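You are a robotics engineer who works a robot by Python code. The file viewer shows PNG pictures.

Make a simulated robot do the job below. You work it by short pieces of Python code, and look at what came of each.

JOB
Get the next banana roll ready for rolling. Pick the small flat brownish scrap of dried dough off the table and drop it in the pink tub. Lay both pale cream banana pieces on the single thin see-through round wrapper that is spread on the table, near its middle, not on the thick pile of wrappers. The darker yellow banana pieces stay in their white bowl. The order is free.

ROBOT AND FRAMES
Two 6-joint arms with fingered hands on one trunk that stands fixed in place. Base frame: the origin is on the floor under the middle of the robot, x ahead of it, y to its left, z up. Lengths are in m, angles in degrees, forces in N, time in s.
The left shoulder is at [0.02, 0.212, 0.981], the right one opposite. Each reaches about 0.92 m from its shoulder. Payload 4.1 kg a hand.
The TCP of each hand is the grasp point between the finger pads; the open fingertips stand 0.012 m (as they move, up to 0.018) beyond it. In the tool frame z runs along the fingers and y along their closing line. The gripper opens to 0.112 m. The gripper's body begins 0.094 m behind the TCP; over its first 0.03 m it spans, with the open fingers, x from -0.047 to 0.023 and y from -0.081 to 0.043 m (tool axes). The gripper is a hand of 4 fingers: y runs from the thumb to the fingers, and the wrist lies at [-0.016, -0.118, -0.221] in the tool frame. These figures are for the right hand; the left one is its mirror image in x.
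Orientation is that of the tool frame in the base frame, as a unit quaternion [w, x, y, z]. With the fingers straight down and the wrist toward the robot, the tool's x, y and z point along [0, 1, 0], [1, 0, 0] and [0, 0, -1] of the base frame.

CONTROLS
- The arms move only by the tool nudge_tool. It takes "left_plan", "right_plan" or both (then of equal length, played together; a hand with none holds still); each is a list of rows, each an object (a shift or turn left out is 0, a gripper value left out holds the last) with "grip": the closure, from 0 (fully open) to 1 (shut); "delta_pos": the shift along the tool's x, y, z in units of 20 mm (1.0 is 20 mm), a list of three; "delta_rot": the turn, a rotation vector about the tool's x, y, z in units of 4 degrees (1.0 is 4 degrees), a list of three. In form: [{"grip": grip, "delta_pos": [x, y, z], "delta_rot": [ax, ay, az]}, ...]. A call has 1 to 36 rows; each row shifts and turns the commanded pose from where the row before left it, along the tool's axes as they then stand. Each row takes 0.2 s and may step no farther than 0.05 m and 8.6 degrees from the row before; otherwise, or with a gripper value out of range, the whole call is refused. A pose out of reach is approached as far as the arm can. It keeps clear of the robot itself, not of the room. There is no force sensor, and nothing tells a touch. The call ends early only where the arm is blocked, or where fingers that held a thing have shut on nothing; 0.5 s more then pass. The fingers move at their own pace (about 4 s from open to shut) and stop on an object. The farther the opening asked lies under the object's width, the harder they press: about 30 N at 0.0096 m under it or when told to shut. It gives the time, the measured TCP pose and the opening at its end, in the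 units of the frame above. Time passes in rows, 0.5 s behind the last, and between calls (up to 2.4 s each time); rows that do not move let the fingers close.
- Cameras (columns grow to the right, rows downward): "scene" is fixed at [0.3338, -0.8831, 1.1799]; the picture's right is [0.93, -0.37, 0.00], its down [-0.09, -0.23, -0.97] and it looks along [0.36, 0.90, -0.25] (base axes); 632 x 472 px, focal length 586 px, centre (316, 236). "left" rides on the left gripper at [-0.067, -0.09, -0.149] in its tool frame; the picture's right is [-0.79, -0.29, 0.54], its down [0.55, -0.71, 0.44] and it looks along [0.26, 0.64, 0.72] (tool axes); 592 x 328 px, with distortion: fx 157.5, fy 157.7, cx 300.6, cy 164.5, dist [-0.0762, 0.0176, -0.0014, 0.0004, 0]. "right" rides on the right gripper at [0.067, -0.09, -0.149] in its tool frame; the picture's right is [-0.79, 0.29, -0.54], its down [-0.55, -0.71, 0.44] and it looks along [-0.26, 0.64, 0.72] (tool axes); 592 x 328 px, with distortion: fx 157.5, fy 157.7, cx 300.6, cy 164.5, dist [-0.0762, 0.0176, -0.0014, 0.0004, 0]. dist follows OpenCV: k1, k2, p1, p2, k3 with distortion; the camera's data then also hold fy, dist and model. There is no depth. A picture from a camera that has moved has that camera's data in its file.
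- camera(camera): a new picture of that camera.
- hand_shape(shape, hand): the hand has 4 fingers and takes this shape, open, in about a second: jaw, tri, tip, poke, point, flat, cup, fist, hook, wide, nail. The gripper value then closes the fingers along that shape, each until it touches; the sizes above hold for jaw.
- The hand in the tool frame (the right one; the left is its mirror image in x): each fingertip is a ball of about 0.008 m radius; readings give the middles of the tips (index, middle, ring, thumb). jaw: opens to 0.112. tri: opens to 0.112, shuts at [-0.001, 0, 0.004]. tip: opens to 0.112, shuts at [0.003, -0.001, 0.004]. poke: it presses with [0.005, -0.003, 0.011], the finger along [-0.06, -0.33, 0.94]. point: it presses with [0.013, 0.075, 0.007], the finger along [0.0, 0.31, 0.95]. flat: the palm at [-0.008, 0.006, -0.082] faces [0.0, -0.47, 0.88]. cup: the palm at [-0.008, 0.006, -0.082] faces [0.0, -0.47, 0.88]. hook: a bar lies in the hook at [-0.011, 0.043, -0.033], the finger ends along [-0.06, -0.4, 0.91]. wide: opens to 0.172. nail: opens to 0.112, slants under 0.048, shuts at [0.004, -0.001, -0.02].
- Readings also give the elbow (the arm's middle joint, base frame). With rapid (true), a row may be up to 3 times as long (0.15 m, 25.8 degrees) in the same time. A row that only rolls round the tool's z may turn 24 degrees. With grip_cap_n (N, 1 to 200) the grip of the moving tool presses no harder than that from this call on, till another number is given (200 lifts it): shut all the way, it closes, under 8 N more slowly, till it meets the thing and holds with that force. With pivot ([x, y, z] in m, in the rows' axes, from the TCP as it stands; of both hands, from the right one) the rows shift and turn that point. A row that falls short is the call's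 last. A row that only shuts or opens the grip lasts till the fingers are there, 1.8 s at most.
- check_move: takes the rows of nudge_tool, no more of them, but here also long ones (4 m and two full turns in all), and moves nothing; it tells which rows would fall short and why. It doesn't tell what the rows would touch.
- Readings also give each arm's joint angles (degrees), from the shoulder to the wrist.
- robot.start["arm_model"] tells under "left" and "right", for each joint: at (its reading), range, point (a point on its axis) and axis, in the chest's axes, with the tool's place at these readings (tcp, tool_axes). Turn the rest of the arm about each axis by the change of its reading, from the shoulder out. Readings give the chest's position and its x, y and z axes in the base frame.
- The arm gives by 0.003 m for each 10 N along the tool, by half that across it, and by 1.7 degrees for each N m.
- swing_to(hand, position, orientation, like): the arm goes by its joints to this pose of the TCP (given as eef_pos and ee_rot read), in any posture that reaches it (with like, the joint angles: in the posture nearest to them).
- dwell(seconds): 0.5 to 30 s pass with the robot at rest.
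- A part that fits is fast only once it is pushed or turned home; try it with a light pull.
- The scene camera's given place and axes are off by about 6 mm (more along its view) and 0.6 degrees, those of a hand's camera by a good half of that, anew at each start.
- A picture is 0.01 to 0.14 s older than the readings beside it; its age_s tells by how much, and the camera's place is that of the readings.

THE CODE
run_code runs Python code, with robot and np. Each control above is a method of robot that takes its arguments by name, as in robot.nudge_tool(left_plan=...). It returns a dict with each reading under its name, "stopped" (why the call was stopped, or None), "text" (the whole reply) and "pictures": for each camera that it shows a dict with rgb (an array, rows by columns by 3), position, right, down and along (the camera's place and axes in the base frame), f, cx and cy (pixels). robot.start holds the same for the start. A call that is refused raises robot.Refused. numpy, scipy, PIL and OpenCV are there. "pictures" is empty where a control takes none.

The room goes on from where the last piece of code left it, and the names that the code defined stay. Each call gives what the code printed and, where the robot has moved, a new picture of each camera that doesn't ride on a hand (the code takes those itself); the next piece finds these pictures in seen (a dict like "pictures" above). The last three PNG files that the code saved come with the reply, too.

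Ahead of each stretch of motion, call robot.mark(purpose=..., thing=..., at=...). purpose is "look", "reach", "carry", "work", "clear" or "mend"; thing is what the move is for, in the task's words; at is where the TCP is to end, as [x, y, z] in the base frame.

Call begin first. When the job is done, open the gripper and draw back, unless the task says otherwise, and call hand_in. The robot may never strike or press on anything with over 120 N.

Request:
begin()

```text
The code runs in /workdir/runs/start0.
time_s: 0.0
left_eef_pos: [0.4957, 0.2148, 1.1052]
left_ee_rot: [0.0, 0.707, 0.707, 0.0]
left_grip_width: 0.1117
left_shape: jaw
left_fingertips: [[-0.0125, 0.0631, 0.0049], [0.0104, 0.0638, 0.0038], [0.0342, 0.0641, 0.0002], [0.0002, -0.0641, 0.0022]]
left_joint angles: [-22.7, 6.6, 0.0, 105.6, -42.7, 45.6, 40.5]
left_elbow: [0.0917, 0.3085, 1.3359]
right_eef_pos: [0.5112, -0.2039, 1.1205]
right_ee_rot: [0.0, 0.707, 0.707, 0.0]
right_grip_width: 0.1116
right_shape: jaw
right_fingertips: [[0.0125, 0.0627, 0.0038], [-0.0106, 0.0642, 0.0043], [-0.0344, 0.0641, -0.0001], [-0.0008, -0.0646, 0.0025]]
right_joint angles: [-24.1, 9.5, 0.0, 99.7, -41.3, 48.7, 39.2]
right_elbow: [0.1072, -0.298, 1.3345]
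chest position: [0.0005, -0.0007, 0.9805]
chest axes: [[1.0, 0.0, 0.0], [0.0, 1.0, 0.0], [0.0, 0.0, 1.0]]
at 0 s; pictures: scene
```

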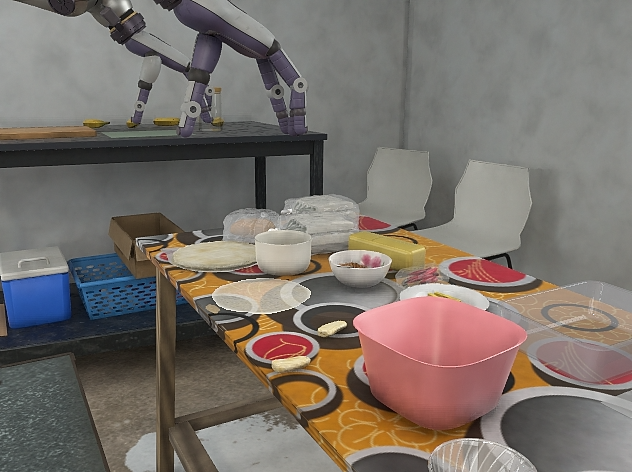

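```python
from PIL import Image
import cv2
print(robot.start.keys())
P={}
for c in ['scene','left','right']:
    r=robot.camera(camera=c)
    p=r['pictures'][c]; P[c]=p
    print(c,{k:v for k,v in p.items() if k!='rgb'})
    im=Image.fromarray(p['rgb']); im.resize((im.width*2,im.height*2),Image.LANCZOS).save(f'{c}0.png')
print(robot.start['arm_model'])
print(r['text'])
```

```text
dict_keys(['stopped', 'text', 'time_s', 'left_eef_pos', 'left_ee_rot', 'left_grip_width', 'left_shape', 'left_fingertips', 'left_joint angles', 'left_elbow', 'right_eef_pos', 'right_ee_rot', 'right_grip_width', 'right_shape', 'right_fingertips', 'right_joint angles', 'right_elbow', 'chest position', 'chest axes', 'pictures', 'arm_model'])
scene {'position': array([ 0.3338, -0.8831,  1.1799]), 'right': array([ 0.9285, -0.3714,  0.    ]), 'down': array([-0.0931, -0.2327, -0.9681]), 'along': array([ 0.3595,  0.8988, -0.2506]), 'f': 586.1, 'cx': 316.0, 'cy': 236.0, 'age_s': 0.084}
left {'position': array([0.4049, 0.1489, 1.2544]), 'right': array([-0.2867, -0.7921, -0.5387]), 'down': array([-0.7103,  0.5532, -0.4354]), 'along': array([ 0.6429,  0.2578, -0.7213]), 'f': 157.5, 'cx': 300.6, 'cy': 164.5, 'fy': 157.7, 'dist': array([-0.0762,  0.0176, -0.0014,  0.0004,  0.    ]), 'model': 'radial', 'age_s': 0.02}
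right {'position': array([ 0.4217, -0.1375,  1.2703]), 'right': array([ 0.286 , -0.7929,  0.538 ]), 'down': array([-0.7098, -0.5525, -0.437 ]), 'along': array([ 0.6438, -0.2569, -0.7208]), 'f': 157.5, 'cx': 300.6, 'cy': 164.5, 'fy': 157.7, 'dist': array([-0.0762,  0.0176, -0.0014,  0.0004,  0.    ]), 'model': 'radial', 'age_s': 0.04}
{'left': {'at': [-22.67, 6.6, 0.0, 105.61, -42.68, 45.56, 40.55], 'range': [[-129.0, 129.0], [-84.0, 118.0], [0.0, 0.0], [2.0, 147.0], [-164.0, 164.0], [-115.0, 115.0], [-172.0, 172.0]], 'point': [[0.02, 0.1566, -0.1514], [0.02, 0.2119, 0.0], [0.0318, 0.2453, 0.1059], [0.0928, 0.3087, 0.3538], [0.1822, 0.2735, 0.3664], [0.3778, 0.2323, 0.3464], [0.42, 0.2322, 0.2905]], 'axis': [[0.0, 0.3429, 0.9394], [0.3855, 0.8668, -0.3164], [0.0, 0.0, 0.0], [0.3855, 0.8668, -0.3164], [-0.8543, 0.4649, 0.2326], [0.5198, 0.7597, 0.3908], [-0.6017, 0.0008, 0.7987]], 'slides': [False, False, False, False, False, False, False], 'tcp': [0.496, 0.2156, 0.125], 'tool_axes': [[0.0007, 1.0, -0.0005], [1.0, -0.0007, -0.0001], [-0.0001, -0.0005, -1.0]]}, 'right': {'at': [-24.13, 9.47, 0.0, 99.72, -41.28, 48.73, 39.22], 'range': [[-129.0, 129.0], [-84.0, 118.0], [0.0, 0.0], [2.0, 147.0], [-164.0, 164.0], [-115.0, 115.0], [-172.0, 172.0]], 'point': [[0.02, -0.1566, -0.1514], [0.02, -0.2119, 0.0], [0.0368, -0.2426, 0.106], [0.1086, -0.2985, 0.3529], [0.1969, -0.263, 0.3709], [0.3931, -0.2207, 0.3611], [0.4352, -0.2207, 0.3052]], 'axis': [[0.0, 0.3429, -0.9394], [-0.4087, 0.8573, 0.313], [0.0, 0.0, 0.0], [-0.4087, 0.8573, 0.313], [0.862, 0.4753, -0.1763], [-0.505, 0.7747, -0.3805], [0.6019, 0.0001, -0.7986]], 'slides': [False, False, False, False, False, False, False], 'tcp': [0.5113, -0.2042, 0.1397], 'tool_axes': [[-0.0001, 1.0, 0.0], [1.0, 0.0001, 0.0], [0.0, 0.0, -1.0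]]}}
taken
at 0 s; pictures: scene0.png, left0.png, right0.png
```

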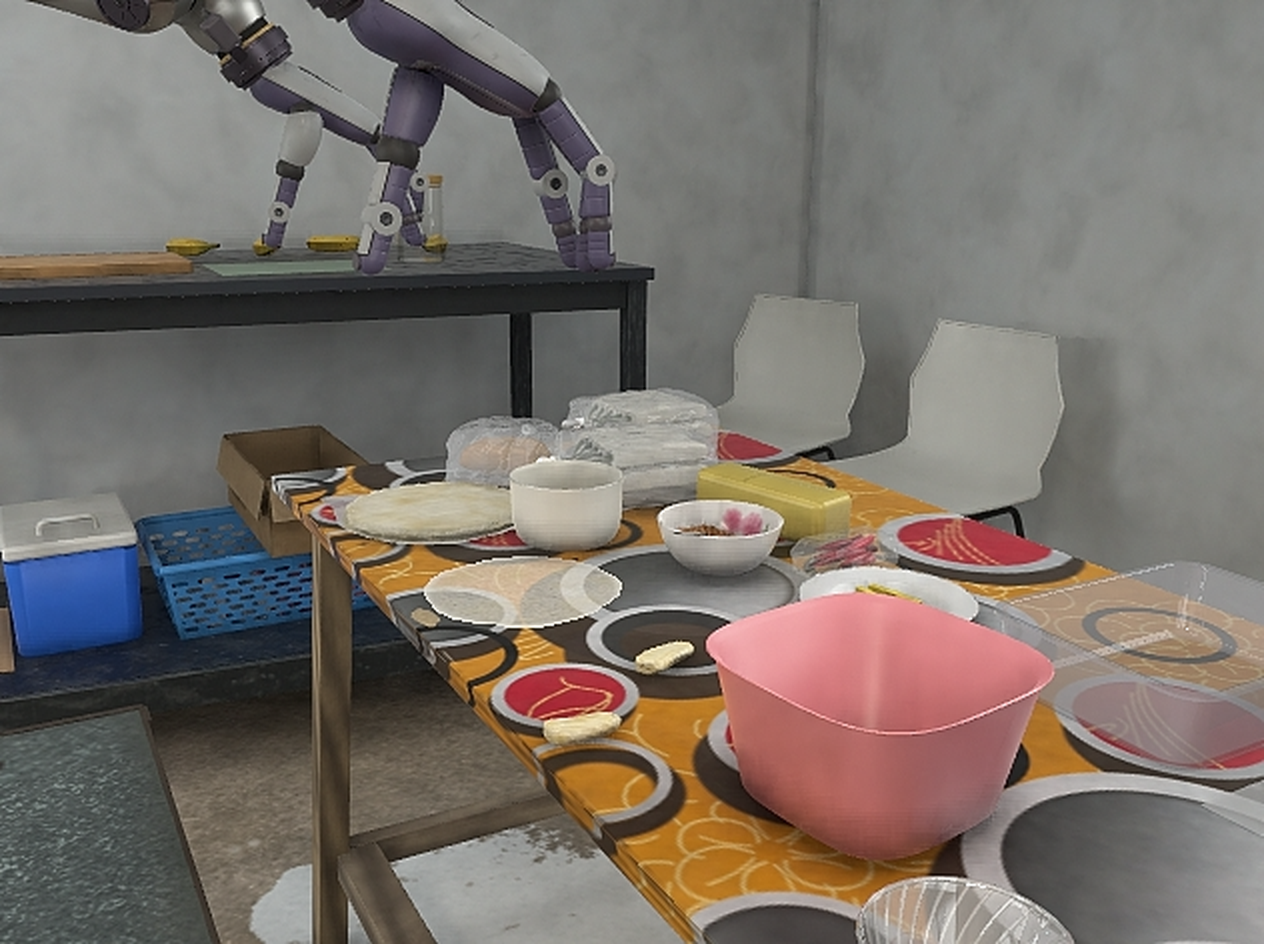

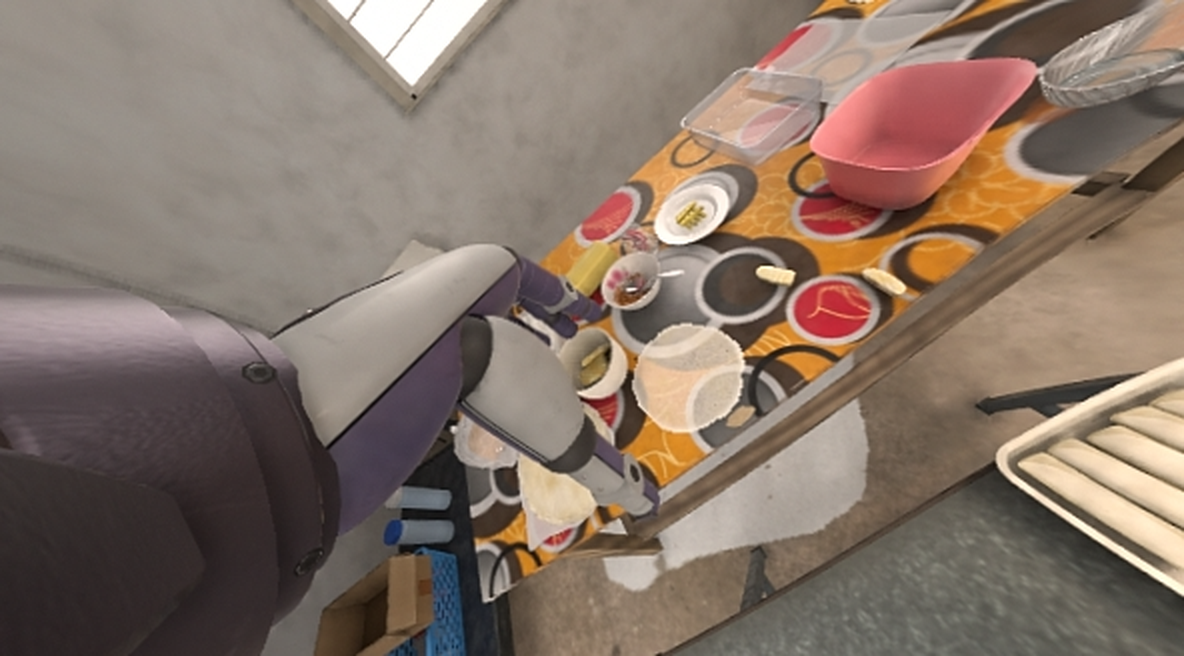

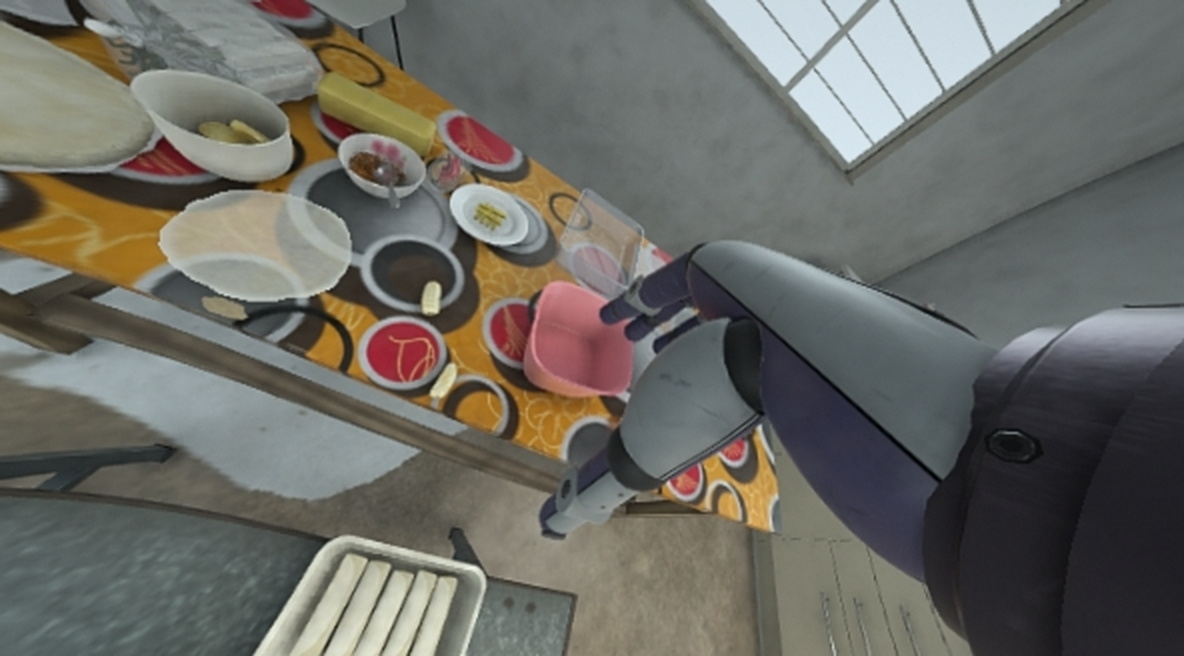

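```python
def crop(p,x0,y0,x1,y1,s,name):
    im=Image.fromarray(p['rgb'][y0:y1,x0:x1]).resize(((x1-x0)*s,(y1-y0)*s),Image.BICUBIC)
    a=np.array(im)
    step=10 if s>=8 else 20
    for x in range((x0+step-1)//step*step,x1,step):
        X=int((x-x0+.5)*s); cv2.line(a,(X,0),(X,8),(0,255,255),1); cv2.putText(a,str(x),(X-12,20),0,0.4,(0,255,255),1)
    for y in range((y0+step-1)//step*step,y1,step):
        Y=int((y-y0+.5)*s); cv2.line(a,(0,Y),(8,Y),(0,255,255),1); cv2.putText(a,str(y),(10,Y+4),0,0.4,(0,255,255),1)
    Image.fromarray(a).save(name)
crop(P['scene'],190,260,370,390,7,'a.png')
crop(P['left'],305,115,465,230,8,'b.png')
crop(P['right'],70,85,245,210,7,'c.png')
```

```text
at 0 s; pictures: a.png, b.png, c.png
```

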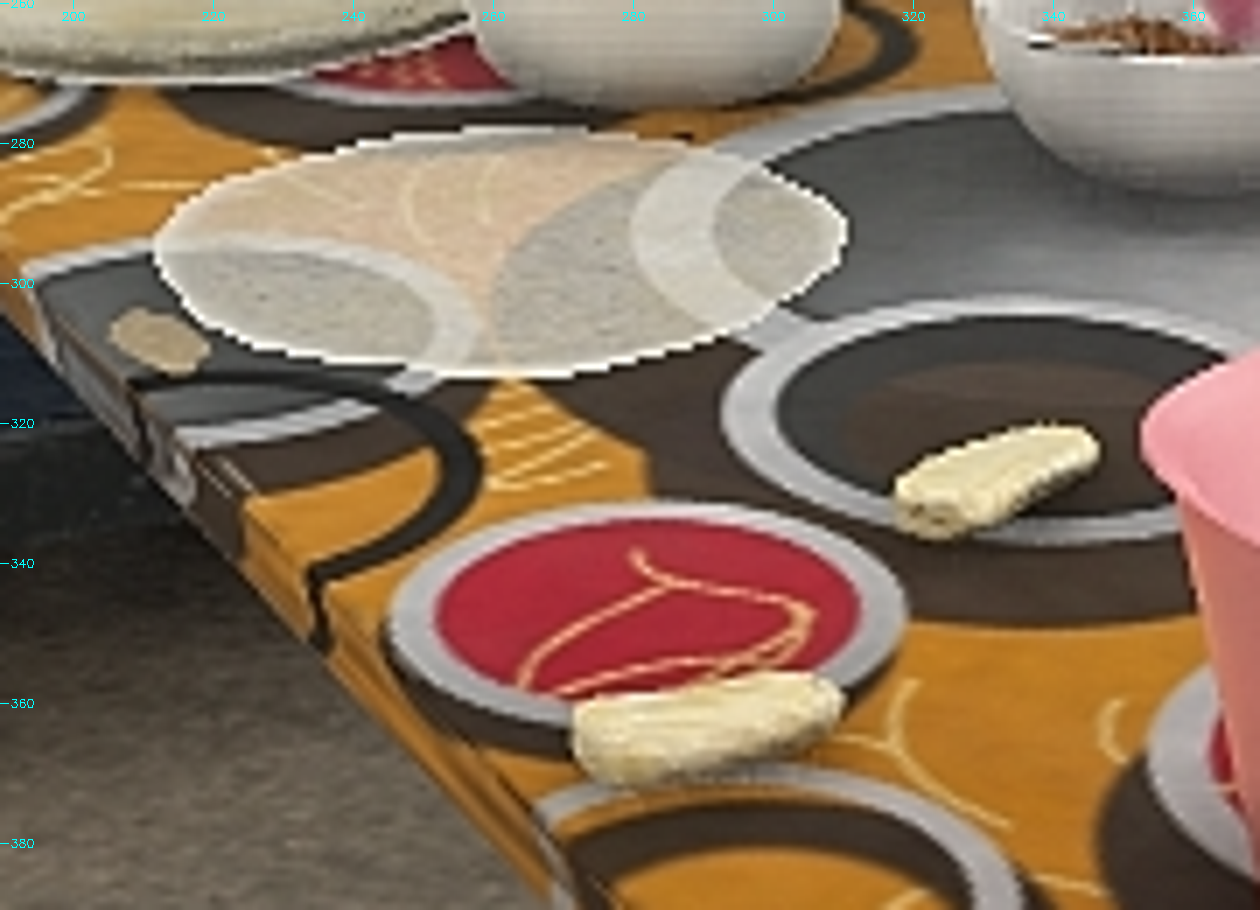

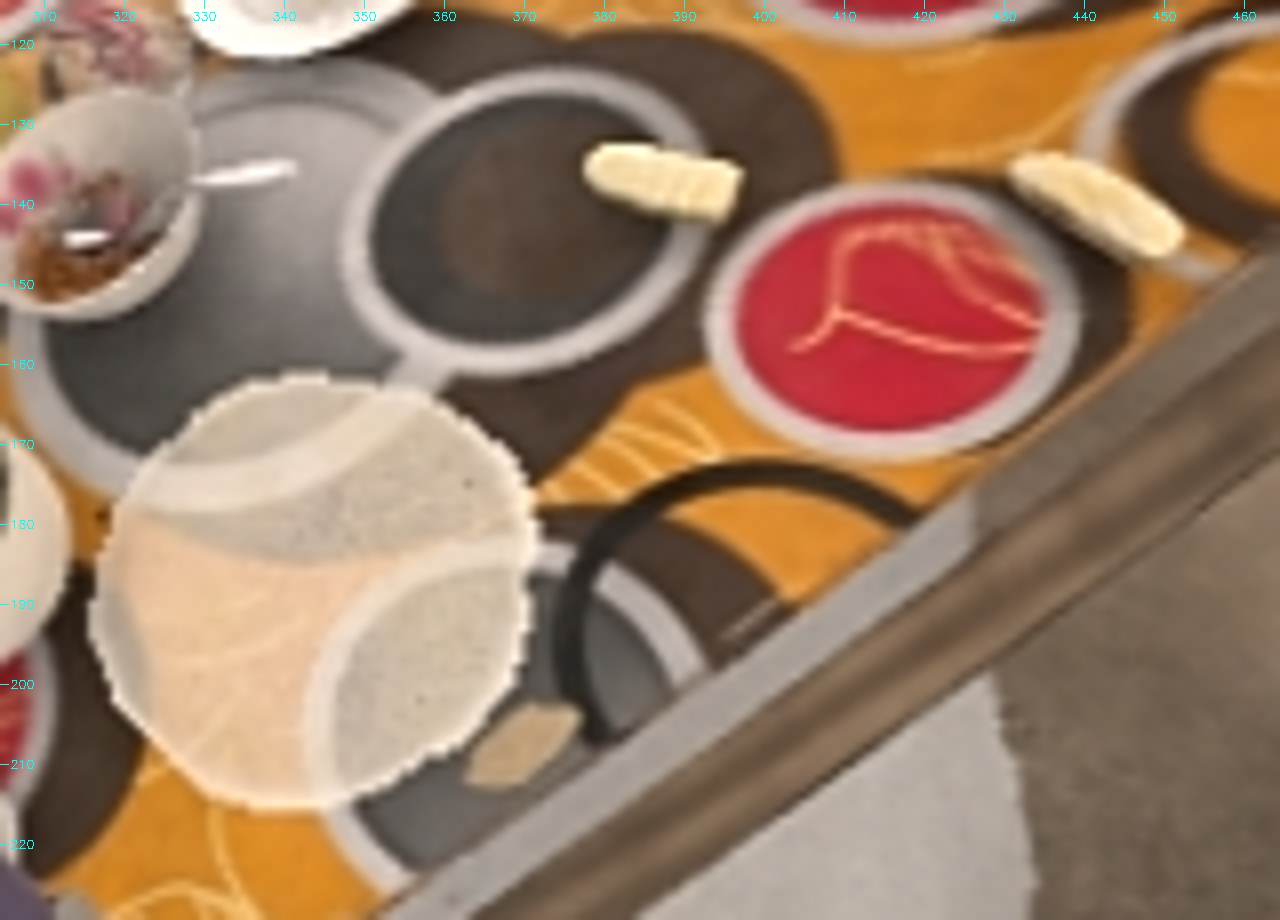

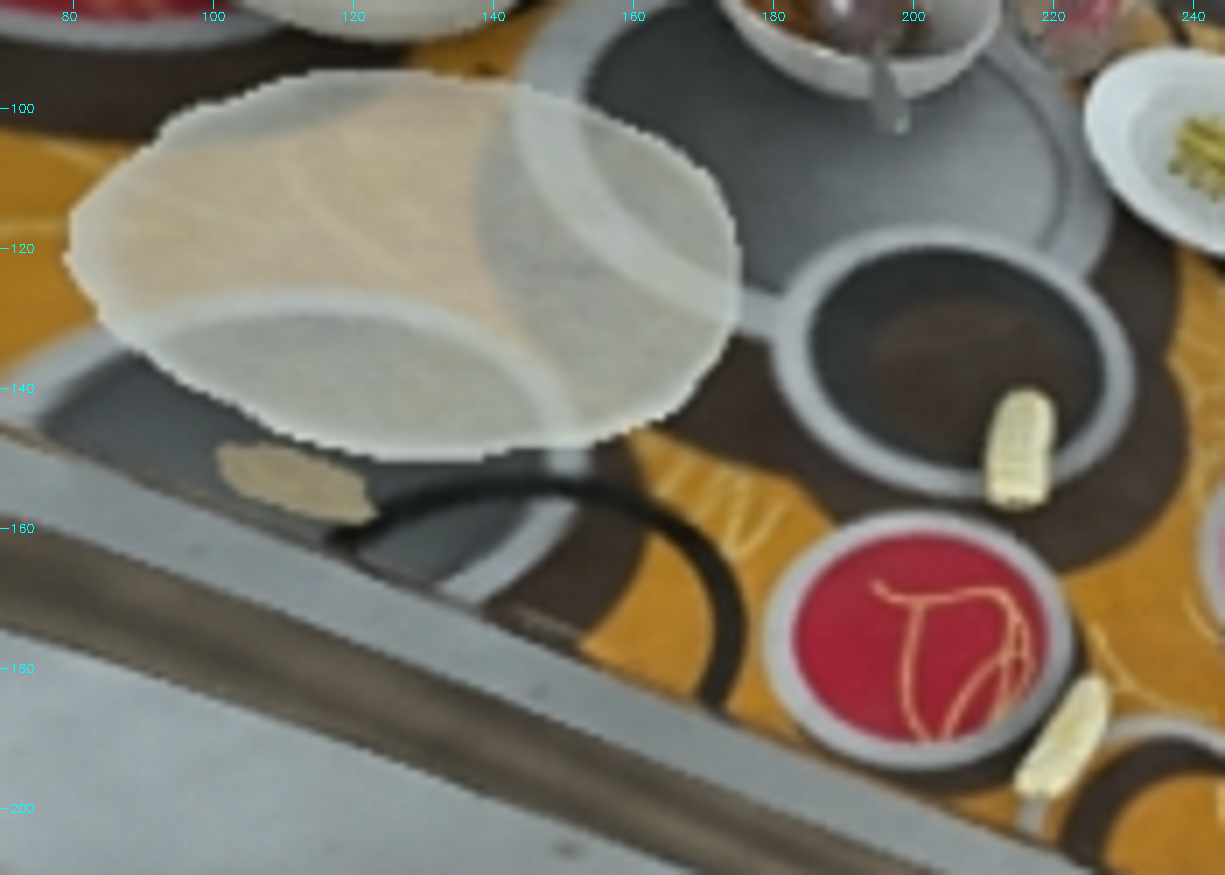

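```python
def Rm(p): return np.stack([p['right'],p['down'],p['along']],1)
def Kd(p): return np.array([[p['f'],0,p['cx']],[0,p.get('fy',p['f']),p['cy']],[0,0,1.]]), np.array(p.get('dist',np.zeros(5)),float)
def ray(p,u,v):
    K,d=Kd(p)
    x=cv2.undistortPointsIter(np.array([[[u,v]]],float),K,d,None,None,(3,100,1e-9))[0,0]
    r=Rm(p)@np.array([x[0],x[1],1]); return np.array(p['position'],float),r/np.linalg.norm(r)
def proj(p,X):
    X=np.atleast_2d(X); K,d=Kd(p)
    c=(X-p['position'])@Rm(p)
    return cv2.projectPoints(c.astype(float),np.zeros(3),np.zeros(3),K,d)[0][:,0]
def tri(obs):
    A=np.zeros((3,3));b=np.zeros(3);rs=[ray(*o) for o in obs]
    for o,r in rs:
        M=np.eye(3)-np.outer(r,r);A+=M;b+=M@o
    X=np.linalg.solve(A,b)
    return X,[float(np.round(np.linalg.norm(np.cross(X-o,r)),4)) for o,r in rs]
def onz(p,u,v,z):
    o,r=ray(p,u,v);return o+r*(z-o[2])/r[2]
S=lambda x,y:(P['scene'],190+x/7-.5,260+y/7-.5)
L=lambda x,y:(P['left'],305+x/8-.5,115+y/8-.5)
R_=lambda x,y:(P['right'],70+x/7-.5,85+y/7-.5)
feats={'fork':[S(672,587),L(838,312),R_(920,600)],'tip':[S(636,552),L(793,349),R_(876,585)],
'scrap':[S(160,341),L(523,745),R_(296,483)],'b1':[S(997,480),L(663,181),R_(1020,449)],'b2':[S(708,728),L(1098,204),R_(1064,738)],
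'dot':[S(683,136),L(103,516),R_(487,67)],'ringend':[S(135,385),L(600,738),R_(335,542)],'ringend2':[S(315,578),L(905,520),R_(708,708)]}
for k,o in feats.items():
    X,e=tri(o);print(k,X.round(4),e, tri(o[1:])[0].round(4))
```

```text
fork [ 0.628  -0.0171  0.7542] [0.0036, 0.0063, 0.0068] [ 0.6374 -0.0189  0.7345]
tip [0.6248 0.0027 0.7542] [0.0038, 0.0075, 0.0088] [0.6359 0.0015 0.7286]
scrap [0.5434 0.1703 0.7606] [0.0037, 0.0067, 0.0075] [0.5497 0.1753 0.7402]
b1 [ 0.7167 -0.0052  0.7619] [0.003, 0.006, 0.0076] [ 0.7292 -0.0064  0.7408]
b2 [ 0.6064 -0.1032  0.7613] [0.0031, 0.0072, 0.0072] [ 0.6144 -0.1078  0.7424]
dot [0.7314 0.2789 0.7617] [0.0031, 0.0049, 0.0073] [0.7454 0.2892 0.7392]
ringend [0.5323 0.1462 0.7589] [0.0041, 0.007, 0.007] [0.5383 0.15   0.74  ]
ringend2 [0.5475 0.0165 0.7546] [0.0038, 0.0079, 0.0088] [0.5544 0.0159 0.7307]
at 0 s; pictures: none, as the robot has not moved
```

```python
def ortho(p,z,x0=0.45,x1=1.15,y0=-0.55,y1=0.55,res=0.001):
    xs=np.arange(x1,x0,-res); ys=np.arange(y1,y0,-res)
    Y,X=np.meshgrid(ys,xs)
    Pn=np.stack([X,Y,np.full_like(X,z)],-1).reshape(-1,3)
    c=(Pn-p['position'])@Rm(p); K,d=Kd(p)
    x=c[:,0]/c[:,2];y=c[:,1]/c[:,2];r2=x*x+y*y
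    k=1+d[0]*r2+d[1]*r2*r2+d[4]*r2**3
    xd=x*k+2*d[2]*x*y+d[3]*(r2+2*x*x); yd=y*k+d[2]*(r2+2*y*y)+2*d[3]*x*y
    u=K[0,0]*xd+K[0,2];v=K[1,1]*yd+K[1,2]
    u[c[:,2]<=0]=-1e3
    return cv2.remap(p['rgb'],u.reshape(X.shape).astype('f4'),v.reshape(X.shape).astype('f4'),cv2.INTER_CUBIC)
def grid(a,x0=0.45,x1=1.15,y0=-0.55,y1=0.55,res=0.001,st=0.1):
    a=a.copy()
    for x in np.arange(np.ceil(x0/st)*st,x1,st):
        r=int(round((x1-x)/res)); cv2.line(a,(0,r),(12,r),(0,255,255),1); cv2.putText(a,f'{x:.2f}',(14,r+4),0,0.4,(0,255,255),1)
        for y in np.arange(np.ceil(y0/st)*st,y1,st):
            cv2.drawMarker(a,(int(round((y1-y)/res)),r),(0,255,255),0,5,1)
    for y in np.arange(np.ceil(y0/st)*st,y1,st):
        c=int(round((y1-y)/res)); cv2.putText(a,f'{y:.2f}',(c-15,14),0,0.4,(0,255,255),1)
    return a
for c,n in zip(['scene','left','right'],'abc'):
    Image.fromarray(grid(ortho(P[c],0.75))).save(n+'.png')
```

```text
at 0 s; pictures: a.png, b.png, c.png
```

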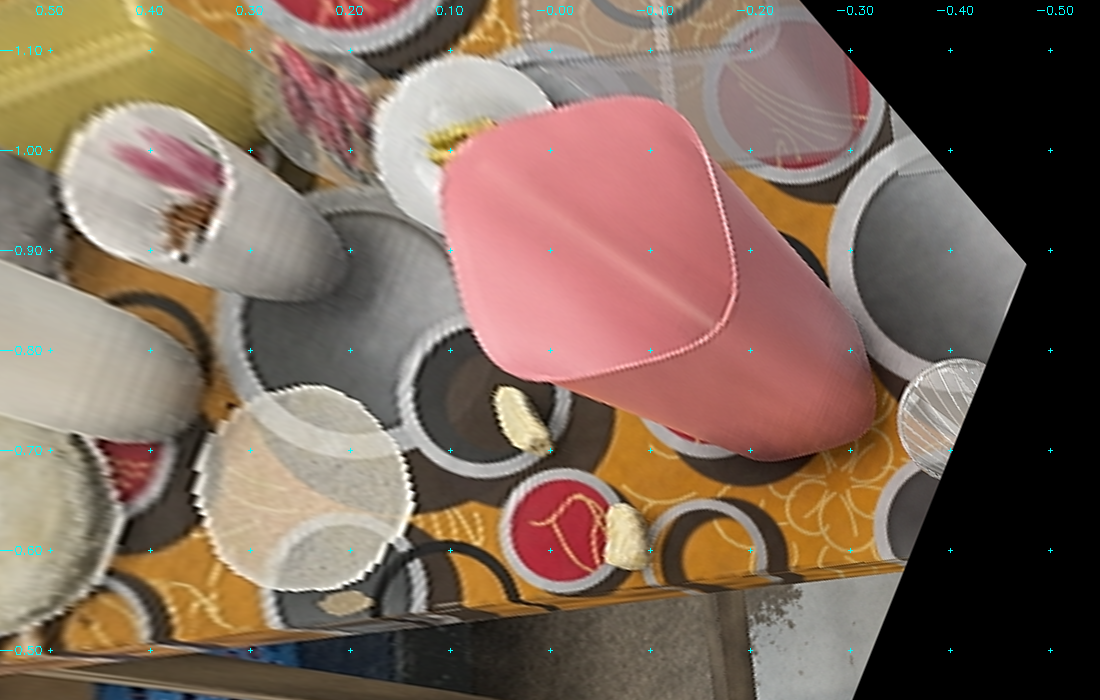

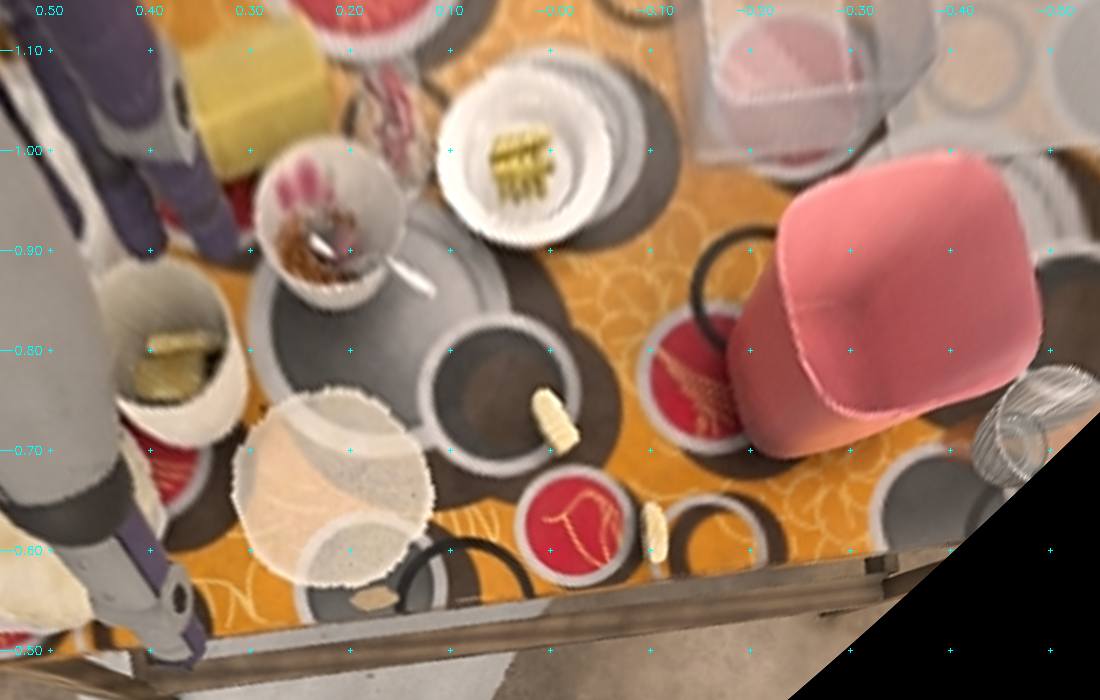

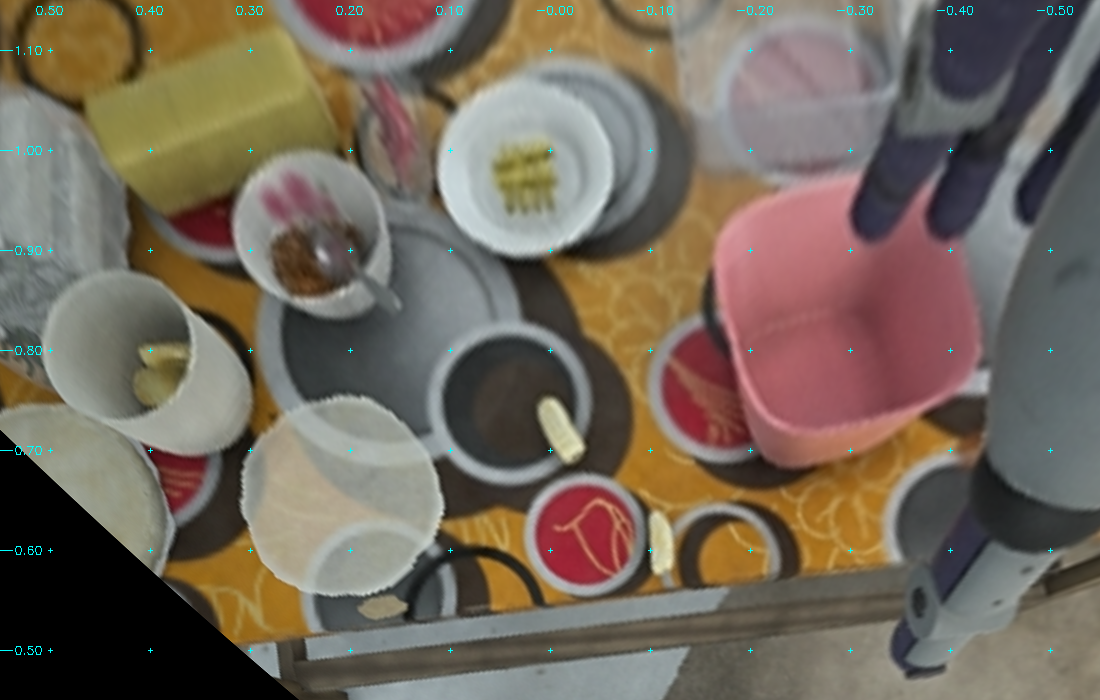

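```python
from scipy.spatial.transform import Rotation as Rot
def qR(q): return Rot.from_quat([q[1],q[2],q[3],q[0]]).as_matrix()
def Rq(R):
    q=Rot.from_matrix(R).as_quat(); return [q[3],q[0],q[1],q[2]]
def pose(r,h): return np.array(r[h+'_eef_pos'],float),qR(r[h+'_ee_rot'])
def tips(r,h):
    t,R=pose(r,h); return t+np.array(r[h+'_fingertips'])@R.T
st=robot.start
def cropo(p,x0,y0,x1,y1,s,name,pts=(),rad=0.008,gain=1.0):
    im=Image.fromarray(p['rgb'][y0:y1,x0:x1]).resize(((x1-x0)*s,(y1-y0)*s),Image.BICUBIC)
    a=np.array(im)
    if gain!=1: a=(255*(a/255.)**(1/gain)).astype('u1')
    step=10 if s>=8 else 20
    for x in range((x0+step-1)//step*step,x1,step):
        X=int((x-x0+.5)*s); cv2.line(a,(X,0),(X,8),(0,255,255),1); cv2.putText(a,str(x),(X-12,20),0,0.4,(0,255,255),1)
    for y in range((y0+step-1)//step*step,y1,step):
        Y=int((y-y0+.5)*s); cv2.line(a,(0,Y),(8,Y),(0,255,255),1); cv2.putText(a,str(y),(10,Y+4),0,0.4,(0,255,255),1)
    for X in pts:
        d=X-p['position'];d=d/np.linalg.norm(d);e1=np.cross(d,[0.1,0.2,1]);e1/=np.linalg.norm(e1);e2=np.cross(d,e1)
        uv=proj(p,np.array([X+rad*(np.cos(t)*e1+np.sin(t)*e2) for t in np.linspace(0,2*np.pi,40)]))
        cv2.polylines(a,[np.round((uv-[x0,y0]+.5)*s).astype('i4')],True,(0,255,0),1)
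    Image.fromarray(a).save(name)
TT=np.vstack([tips(st,'left'),tips(st,'right')])
cropo(P['scene'],115,70,325,150,6,'a.png',TT,gain=1.5)
cropo(P['left'],250,125,350,275,7,'b.png',TT[:4],gain=1.5)
cropo(P['right'],255,130,365,280,7,'c.png',TT[4:],gain=1.5)
print(r.keys())
```

```text
dict_keys(['stopped', 'text', 'taken', 'pictures'])
at 0 s; pictures: a.png, b.png, c.png
```

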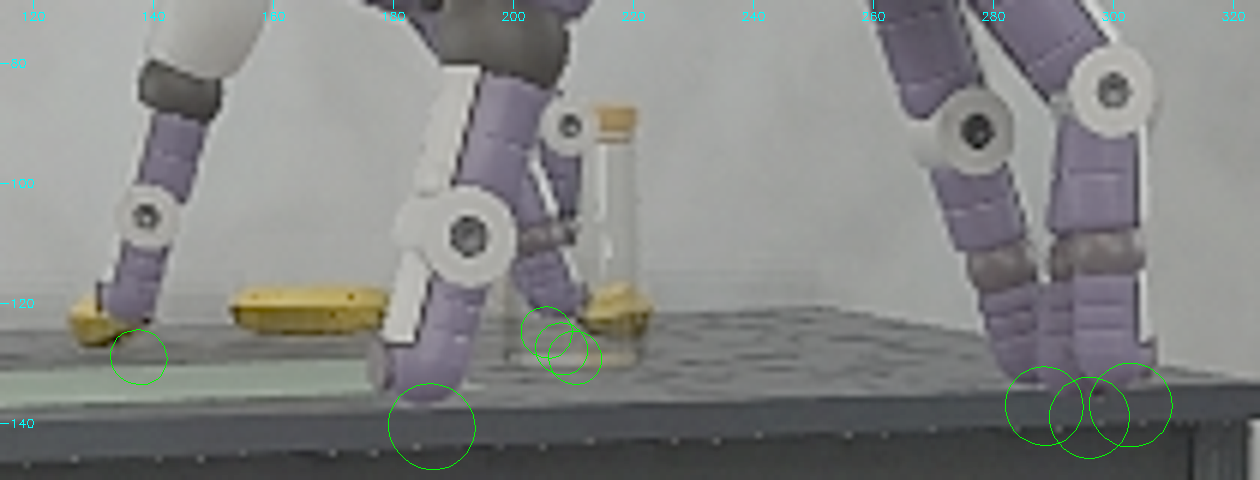

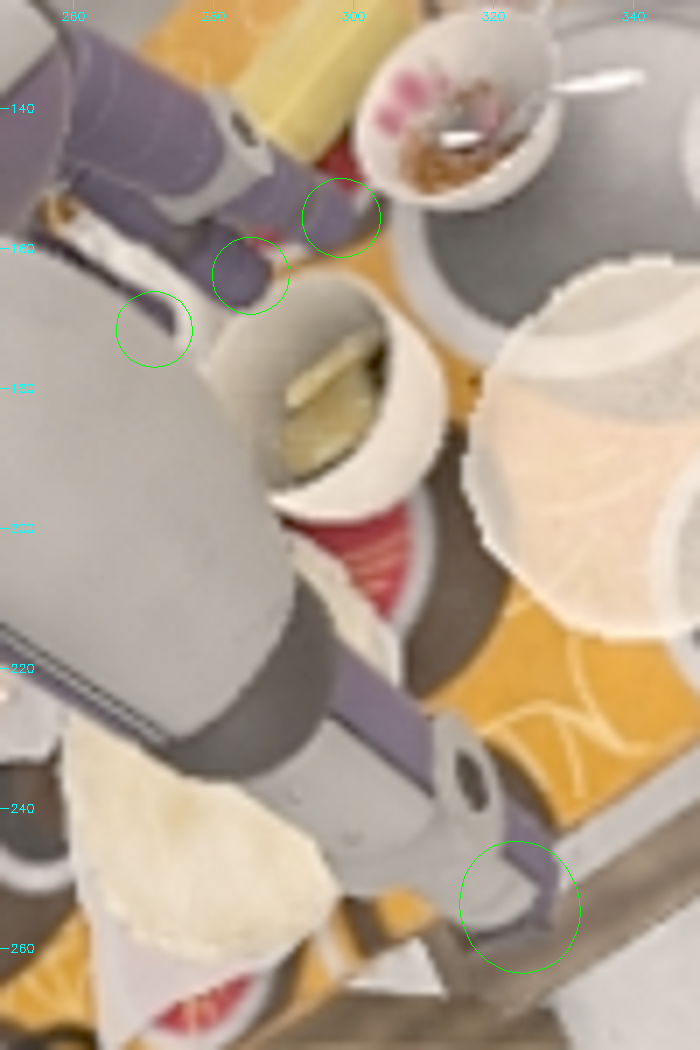

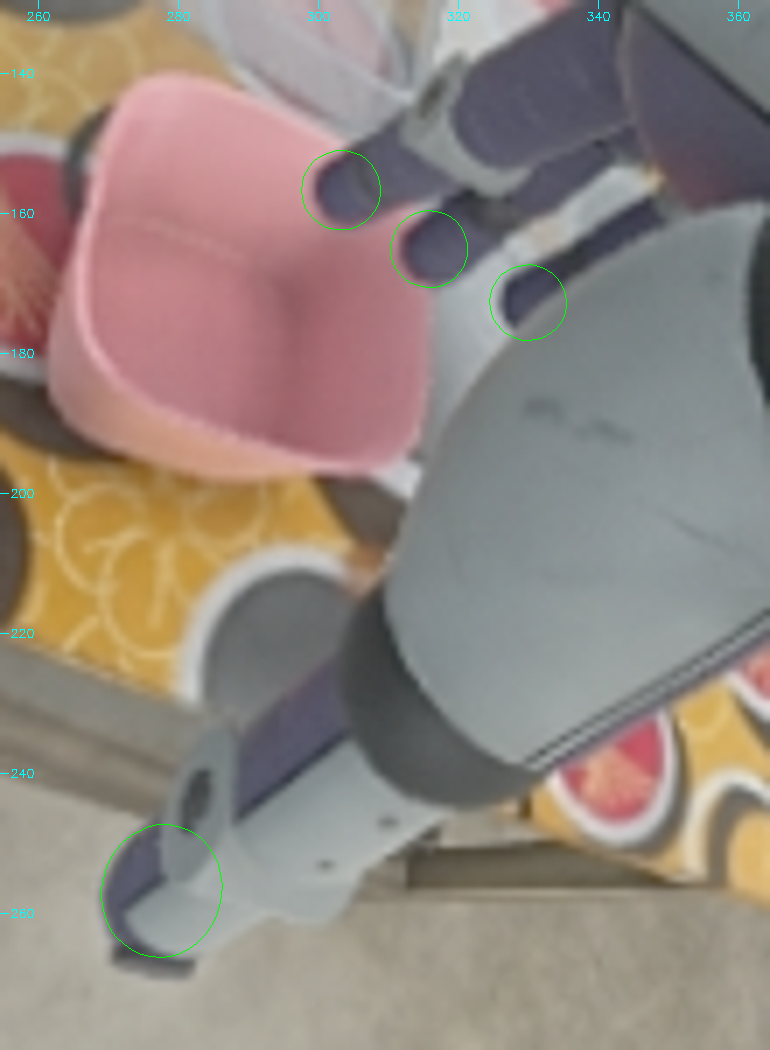

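```python
from scipy.optimize import least_squares
cal={'scene':np.zeros(6),'left':np.zeros(6),'right':np.zeros(6)}; ZT=0.75
def fix(p,c,d=None):
    d=cal[c] if d is None else d
    R=Rm(p); U,_,Vt=np.linalg.svd(R); R=U@Vt
    q=dict(p); q['position']=p['position']+R@d[3:]; R2=R@Rot.from_rotvec(d[:3]).as_matrix()
    q['right'],q['down'],q['along']=R2.T; return q
views=[('left',P['left']),('right',P['right']),('scene',P['scene'])]
# table-plane feature places (x,y) as seen in the left top view
FP=[(0.635,-0.015),(0.675,-0.02),(0.62,0.03),(0.61,0.08),(0.56,0.025),(0.58,0.135),(0.553,0.175),(0.62,0.14),(0.71,0.125),(0.68,0.07),(0.77,0.125),(0.83,0.06),(0.81,-0.01),(0.75,0.27),(0.72,0.2),(0.63,0.21),(0.575,0.25),(0.66,0.31),(0.645,-0.17),(0.60,-0.21),(0.77,-0.09),(0.70,-0.13),(0.9,-0.16),(0.62,-0.325),(0.56,0.32),(0.81,0.285),(1.0,-0.12),(0.93,-0.09),(0.68,-0.06)]
def prep(a):
    a=a.astype('f4'); a=cv2.GaussianBlur(a,(0,0),1.8); return a-cv2.GaussianBlur(a,(0,0),10)
def match(pa,pb,xy,z,h=0.028,sr=0.045,res=0.001):
    x,y=xy
    m=0.015
    A0=ortho(pa,z,x-h-m+1e-6,x+h+m,y-h-m+1e-6,y+h+m,res);k=int(round(m/res));A=prep(A0)[k:-k,k:-k]
    B0=ortho(pb,z,x-h-sr+1e-6,x+h+sr,y-h-sr+1e-6,y+h+sr,res);B=prep(B0)
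    C=cv2.matchTemplate(B,A,cv2.TM_CCOEFF_NORMED); _,mx,_,(j,i)=cv2.minMaxLoc(C)
    if min(i,j)==0 or i==C.shape[0]-1 or j==C.shape[1]-1: return None,0
    di=.5*(C[i-1,j]-C[i+1,j])/(C[i-1,j]-2*C[i,j]+C[i+1,j]);dj=.5*(C[i,j-1]-C[i,j+1])/(C[i,j-1]-2*C[i,j]+C[i,j+1])
    X=np.array([x+sr-(i+di)*res,y+sr-(j+dj)*res,z])
    return X,mx
def pairs(i,j,pts,sr,thr=0.7,h=0.028,verbose=False):
    pa=fix(views[i][1],views[i][0]);pb=fix(views[j][1],views[j][0]);out=[]
    for xy in pts:
        ok=True
        for p in (pa,pb):
            X=np.array([*xy,ZT]); u=proj(p,X)[0]; H,W=p['rgb'].shape[:2]
            d=X-p['position']
            if d@p['along']/np.linalg.norm(d)<0.4 or not(8<u[0]<W-8 and 8<u[1]<H-8): ok=False
        if not ok: continue
        X,s=match(pa,pb,xy,ZT,sr=sr,h=h)
        if verbose: print(i,j,xy,None if X is None else ((X[:2]-xy)*1000).round(1),round(s,2))
        if s>thr: out.append((i,proj(pa,np.array([*xy,ZT]))[0],j,proj(pb,X)[0]))
    return out
tipobs=[(2,TT[7],np.array([115+425/6-.5,70+(405-42)/6-.5]),1.5),(2,TT[3],np.array([115+129/6-.5,70+(325-28)/6-.5]),1.5),(2,TT[5],np.array([115+1080/6-.5,70+(393-41)/6-.5]),2),
(0,TT[0],np.array([250+334/7-.5,125+212/7-.5]),1.2),(0,TT[1],np.array([250+238/7-.5,125+272/7-.5]),1.2),(1,TT[4],np.array([255+352/7-.5,130+187/7-.5]),1.2),(1,TT[5],np.array([255+439/7-.5,130+246/7-.5]),1.2)]
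names=['scene','left','right']
def BA(M,extra=None):
    global ZT
    def res(v):
        d={n:v[6*k:6*k+6] for k,n in enumerate(names)};z=v[18]
        V=[fix(p,c,d[c]) for c,p in views];o=[]
        for n in names:
            s=1 if n=='scene' else .55
            o+=list(d[n][:3]/np.radians(.6*s))+list(d[n][3:]/(.006*s))
        for i,ua,j,ub in M:
            X=onz(V[i],*ua,z); o+=list((proj(V[j],X)[0]-ub)/0.5)
        for i,X,u,s in tipobs: o+=list((proj(V[i],X)[0]-u)/s)
        if extra: o+=list(extra(V,z))
        return np.array(o)
    v0=np.r_[cal['scene'],cal['left'],cal['right'],ZT]
    s=least_squares(res,v0,x_scale=0.005,loss='soft_l1',f_scale=2)
    for k,n in enumerate(names): cal[n]=s.x[6*k:6*k+6]; print(n,np.degrees(cal[n][:3]).round(2),(cal[n][3:]*1000).round(1))
    ZT=s.x[18]; cov=np.linalg.inv(s.jac.T@s.jac)
    e=s.fun[18:18+2*len(M)]*0.5
    print('ZT',ZT,np.sqrt(cov[18,18]),'n',len(M),'rms px',np.sqrt((e**2).mean()),'max',abs(e).max(),'tips',s.fun[18+2*len(M):].round(1))
    return s
M=pairs(0,1,FP,0.025)+pairs(0,2,FP,0.045,0.65)
s=BA(M)
M=pairs(0,1,FP,0.01)+pairs(0,2,FP,0.01)+pairs(1,2,FP,0.01)
s=BA(M)
for c,n in zip(['scene','left','right'],'abc'):
    Image.fromarray(grid(ortho(fix(P[c],c),ZT,0.48,0.85,-0.2,0.36,0.0005),0.48,0.85,-0.2,0.36,0.0005,0.05)).save(n+'.png')
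```

```text
scene [-0.67  0.33 -0.57] [-1.   2.9 -3.8]
left [-0.18  0.59  0.15] [ 0.3  0.7 -3.9]
right [0.13 0.03 0.09] [-2.1  0.3  3.3]
ZT 0.7410014413074734 0.0025498991506787776 n 49 rms px 0.22938907765635427 max 0.8366225174678732 tips [-0.1  0.  -0.1 -0.3  0.   0.8 -0.7  0.   0.1 -0.3 -0.1  0.3  0.1  0.4]
scene [-0.68  0.3  -0.57] [-0.7  2.7 -2.9]
left [-0.16  0.58  0.18] [ 0.3  0.8 -4. ]
right [0.11 0.02 0.11] [-2.   0.3  2.9]
ZT 0.7411947307790782 0.0023721399642398534 n 72 rms px 0.2103930095161408 max 0.9236215593251416 tips [-0.2  0.  -0.2 -0.3  0.   0.8 -0.7 -0.   0.1 -0.4 -0.2  0.3  0.1  0.4]
at 0 s; pictures: a.png, b.png, c.png
```

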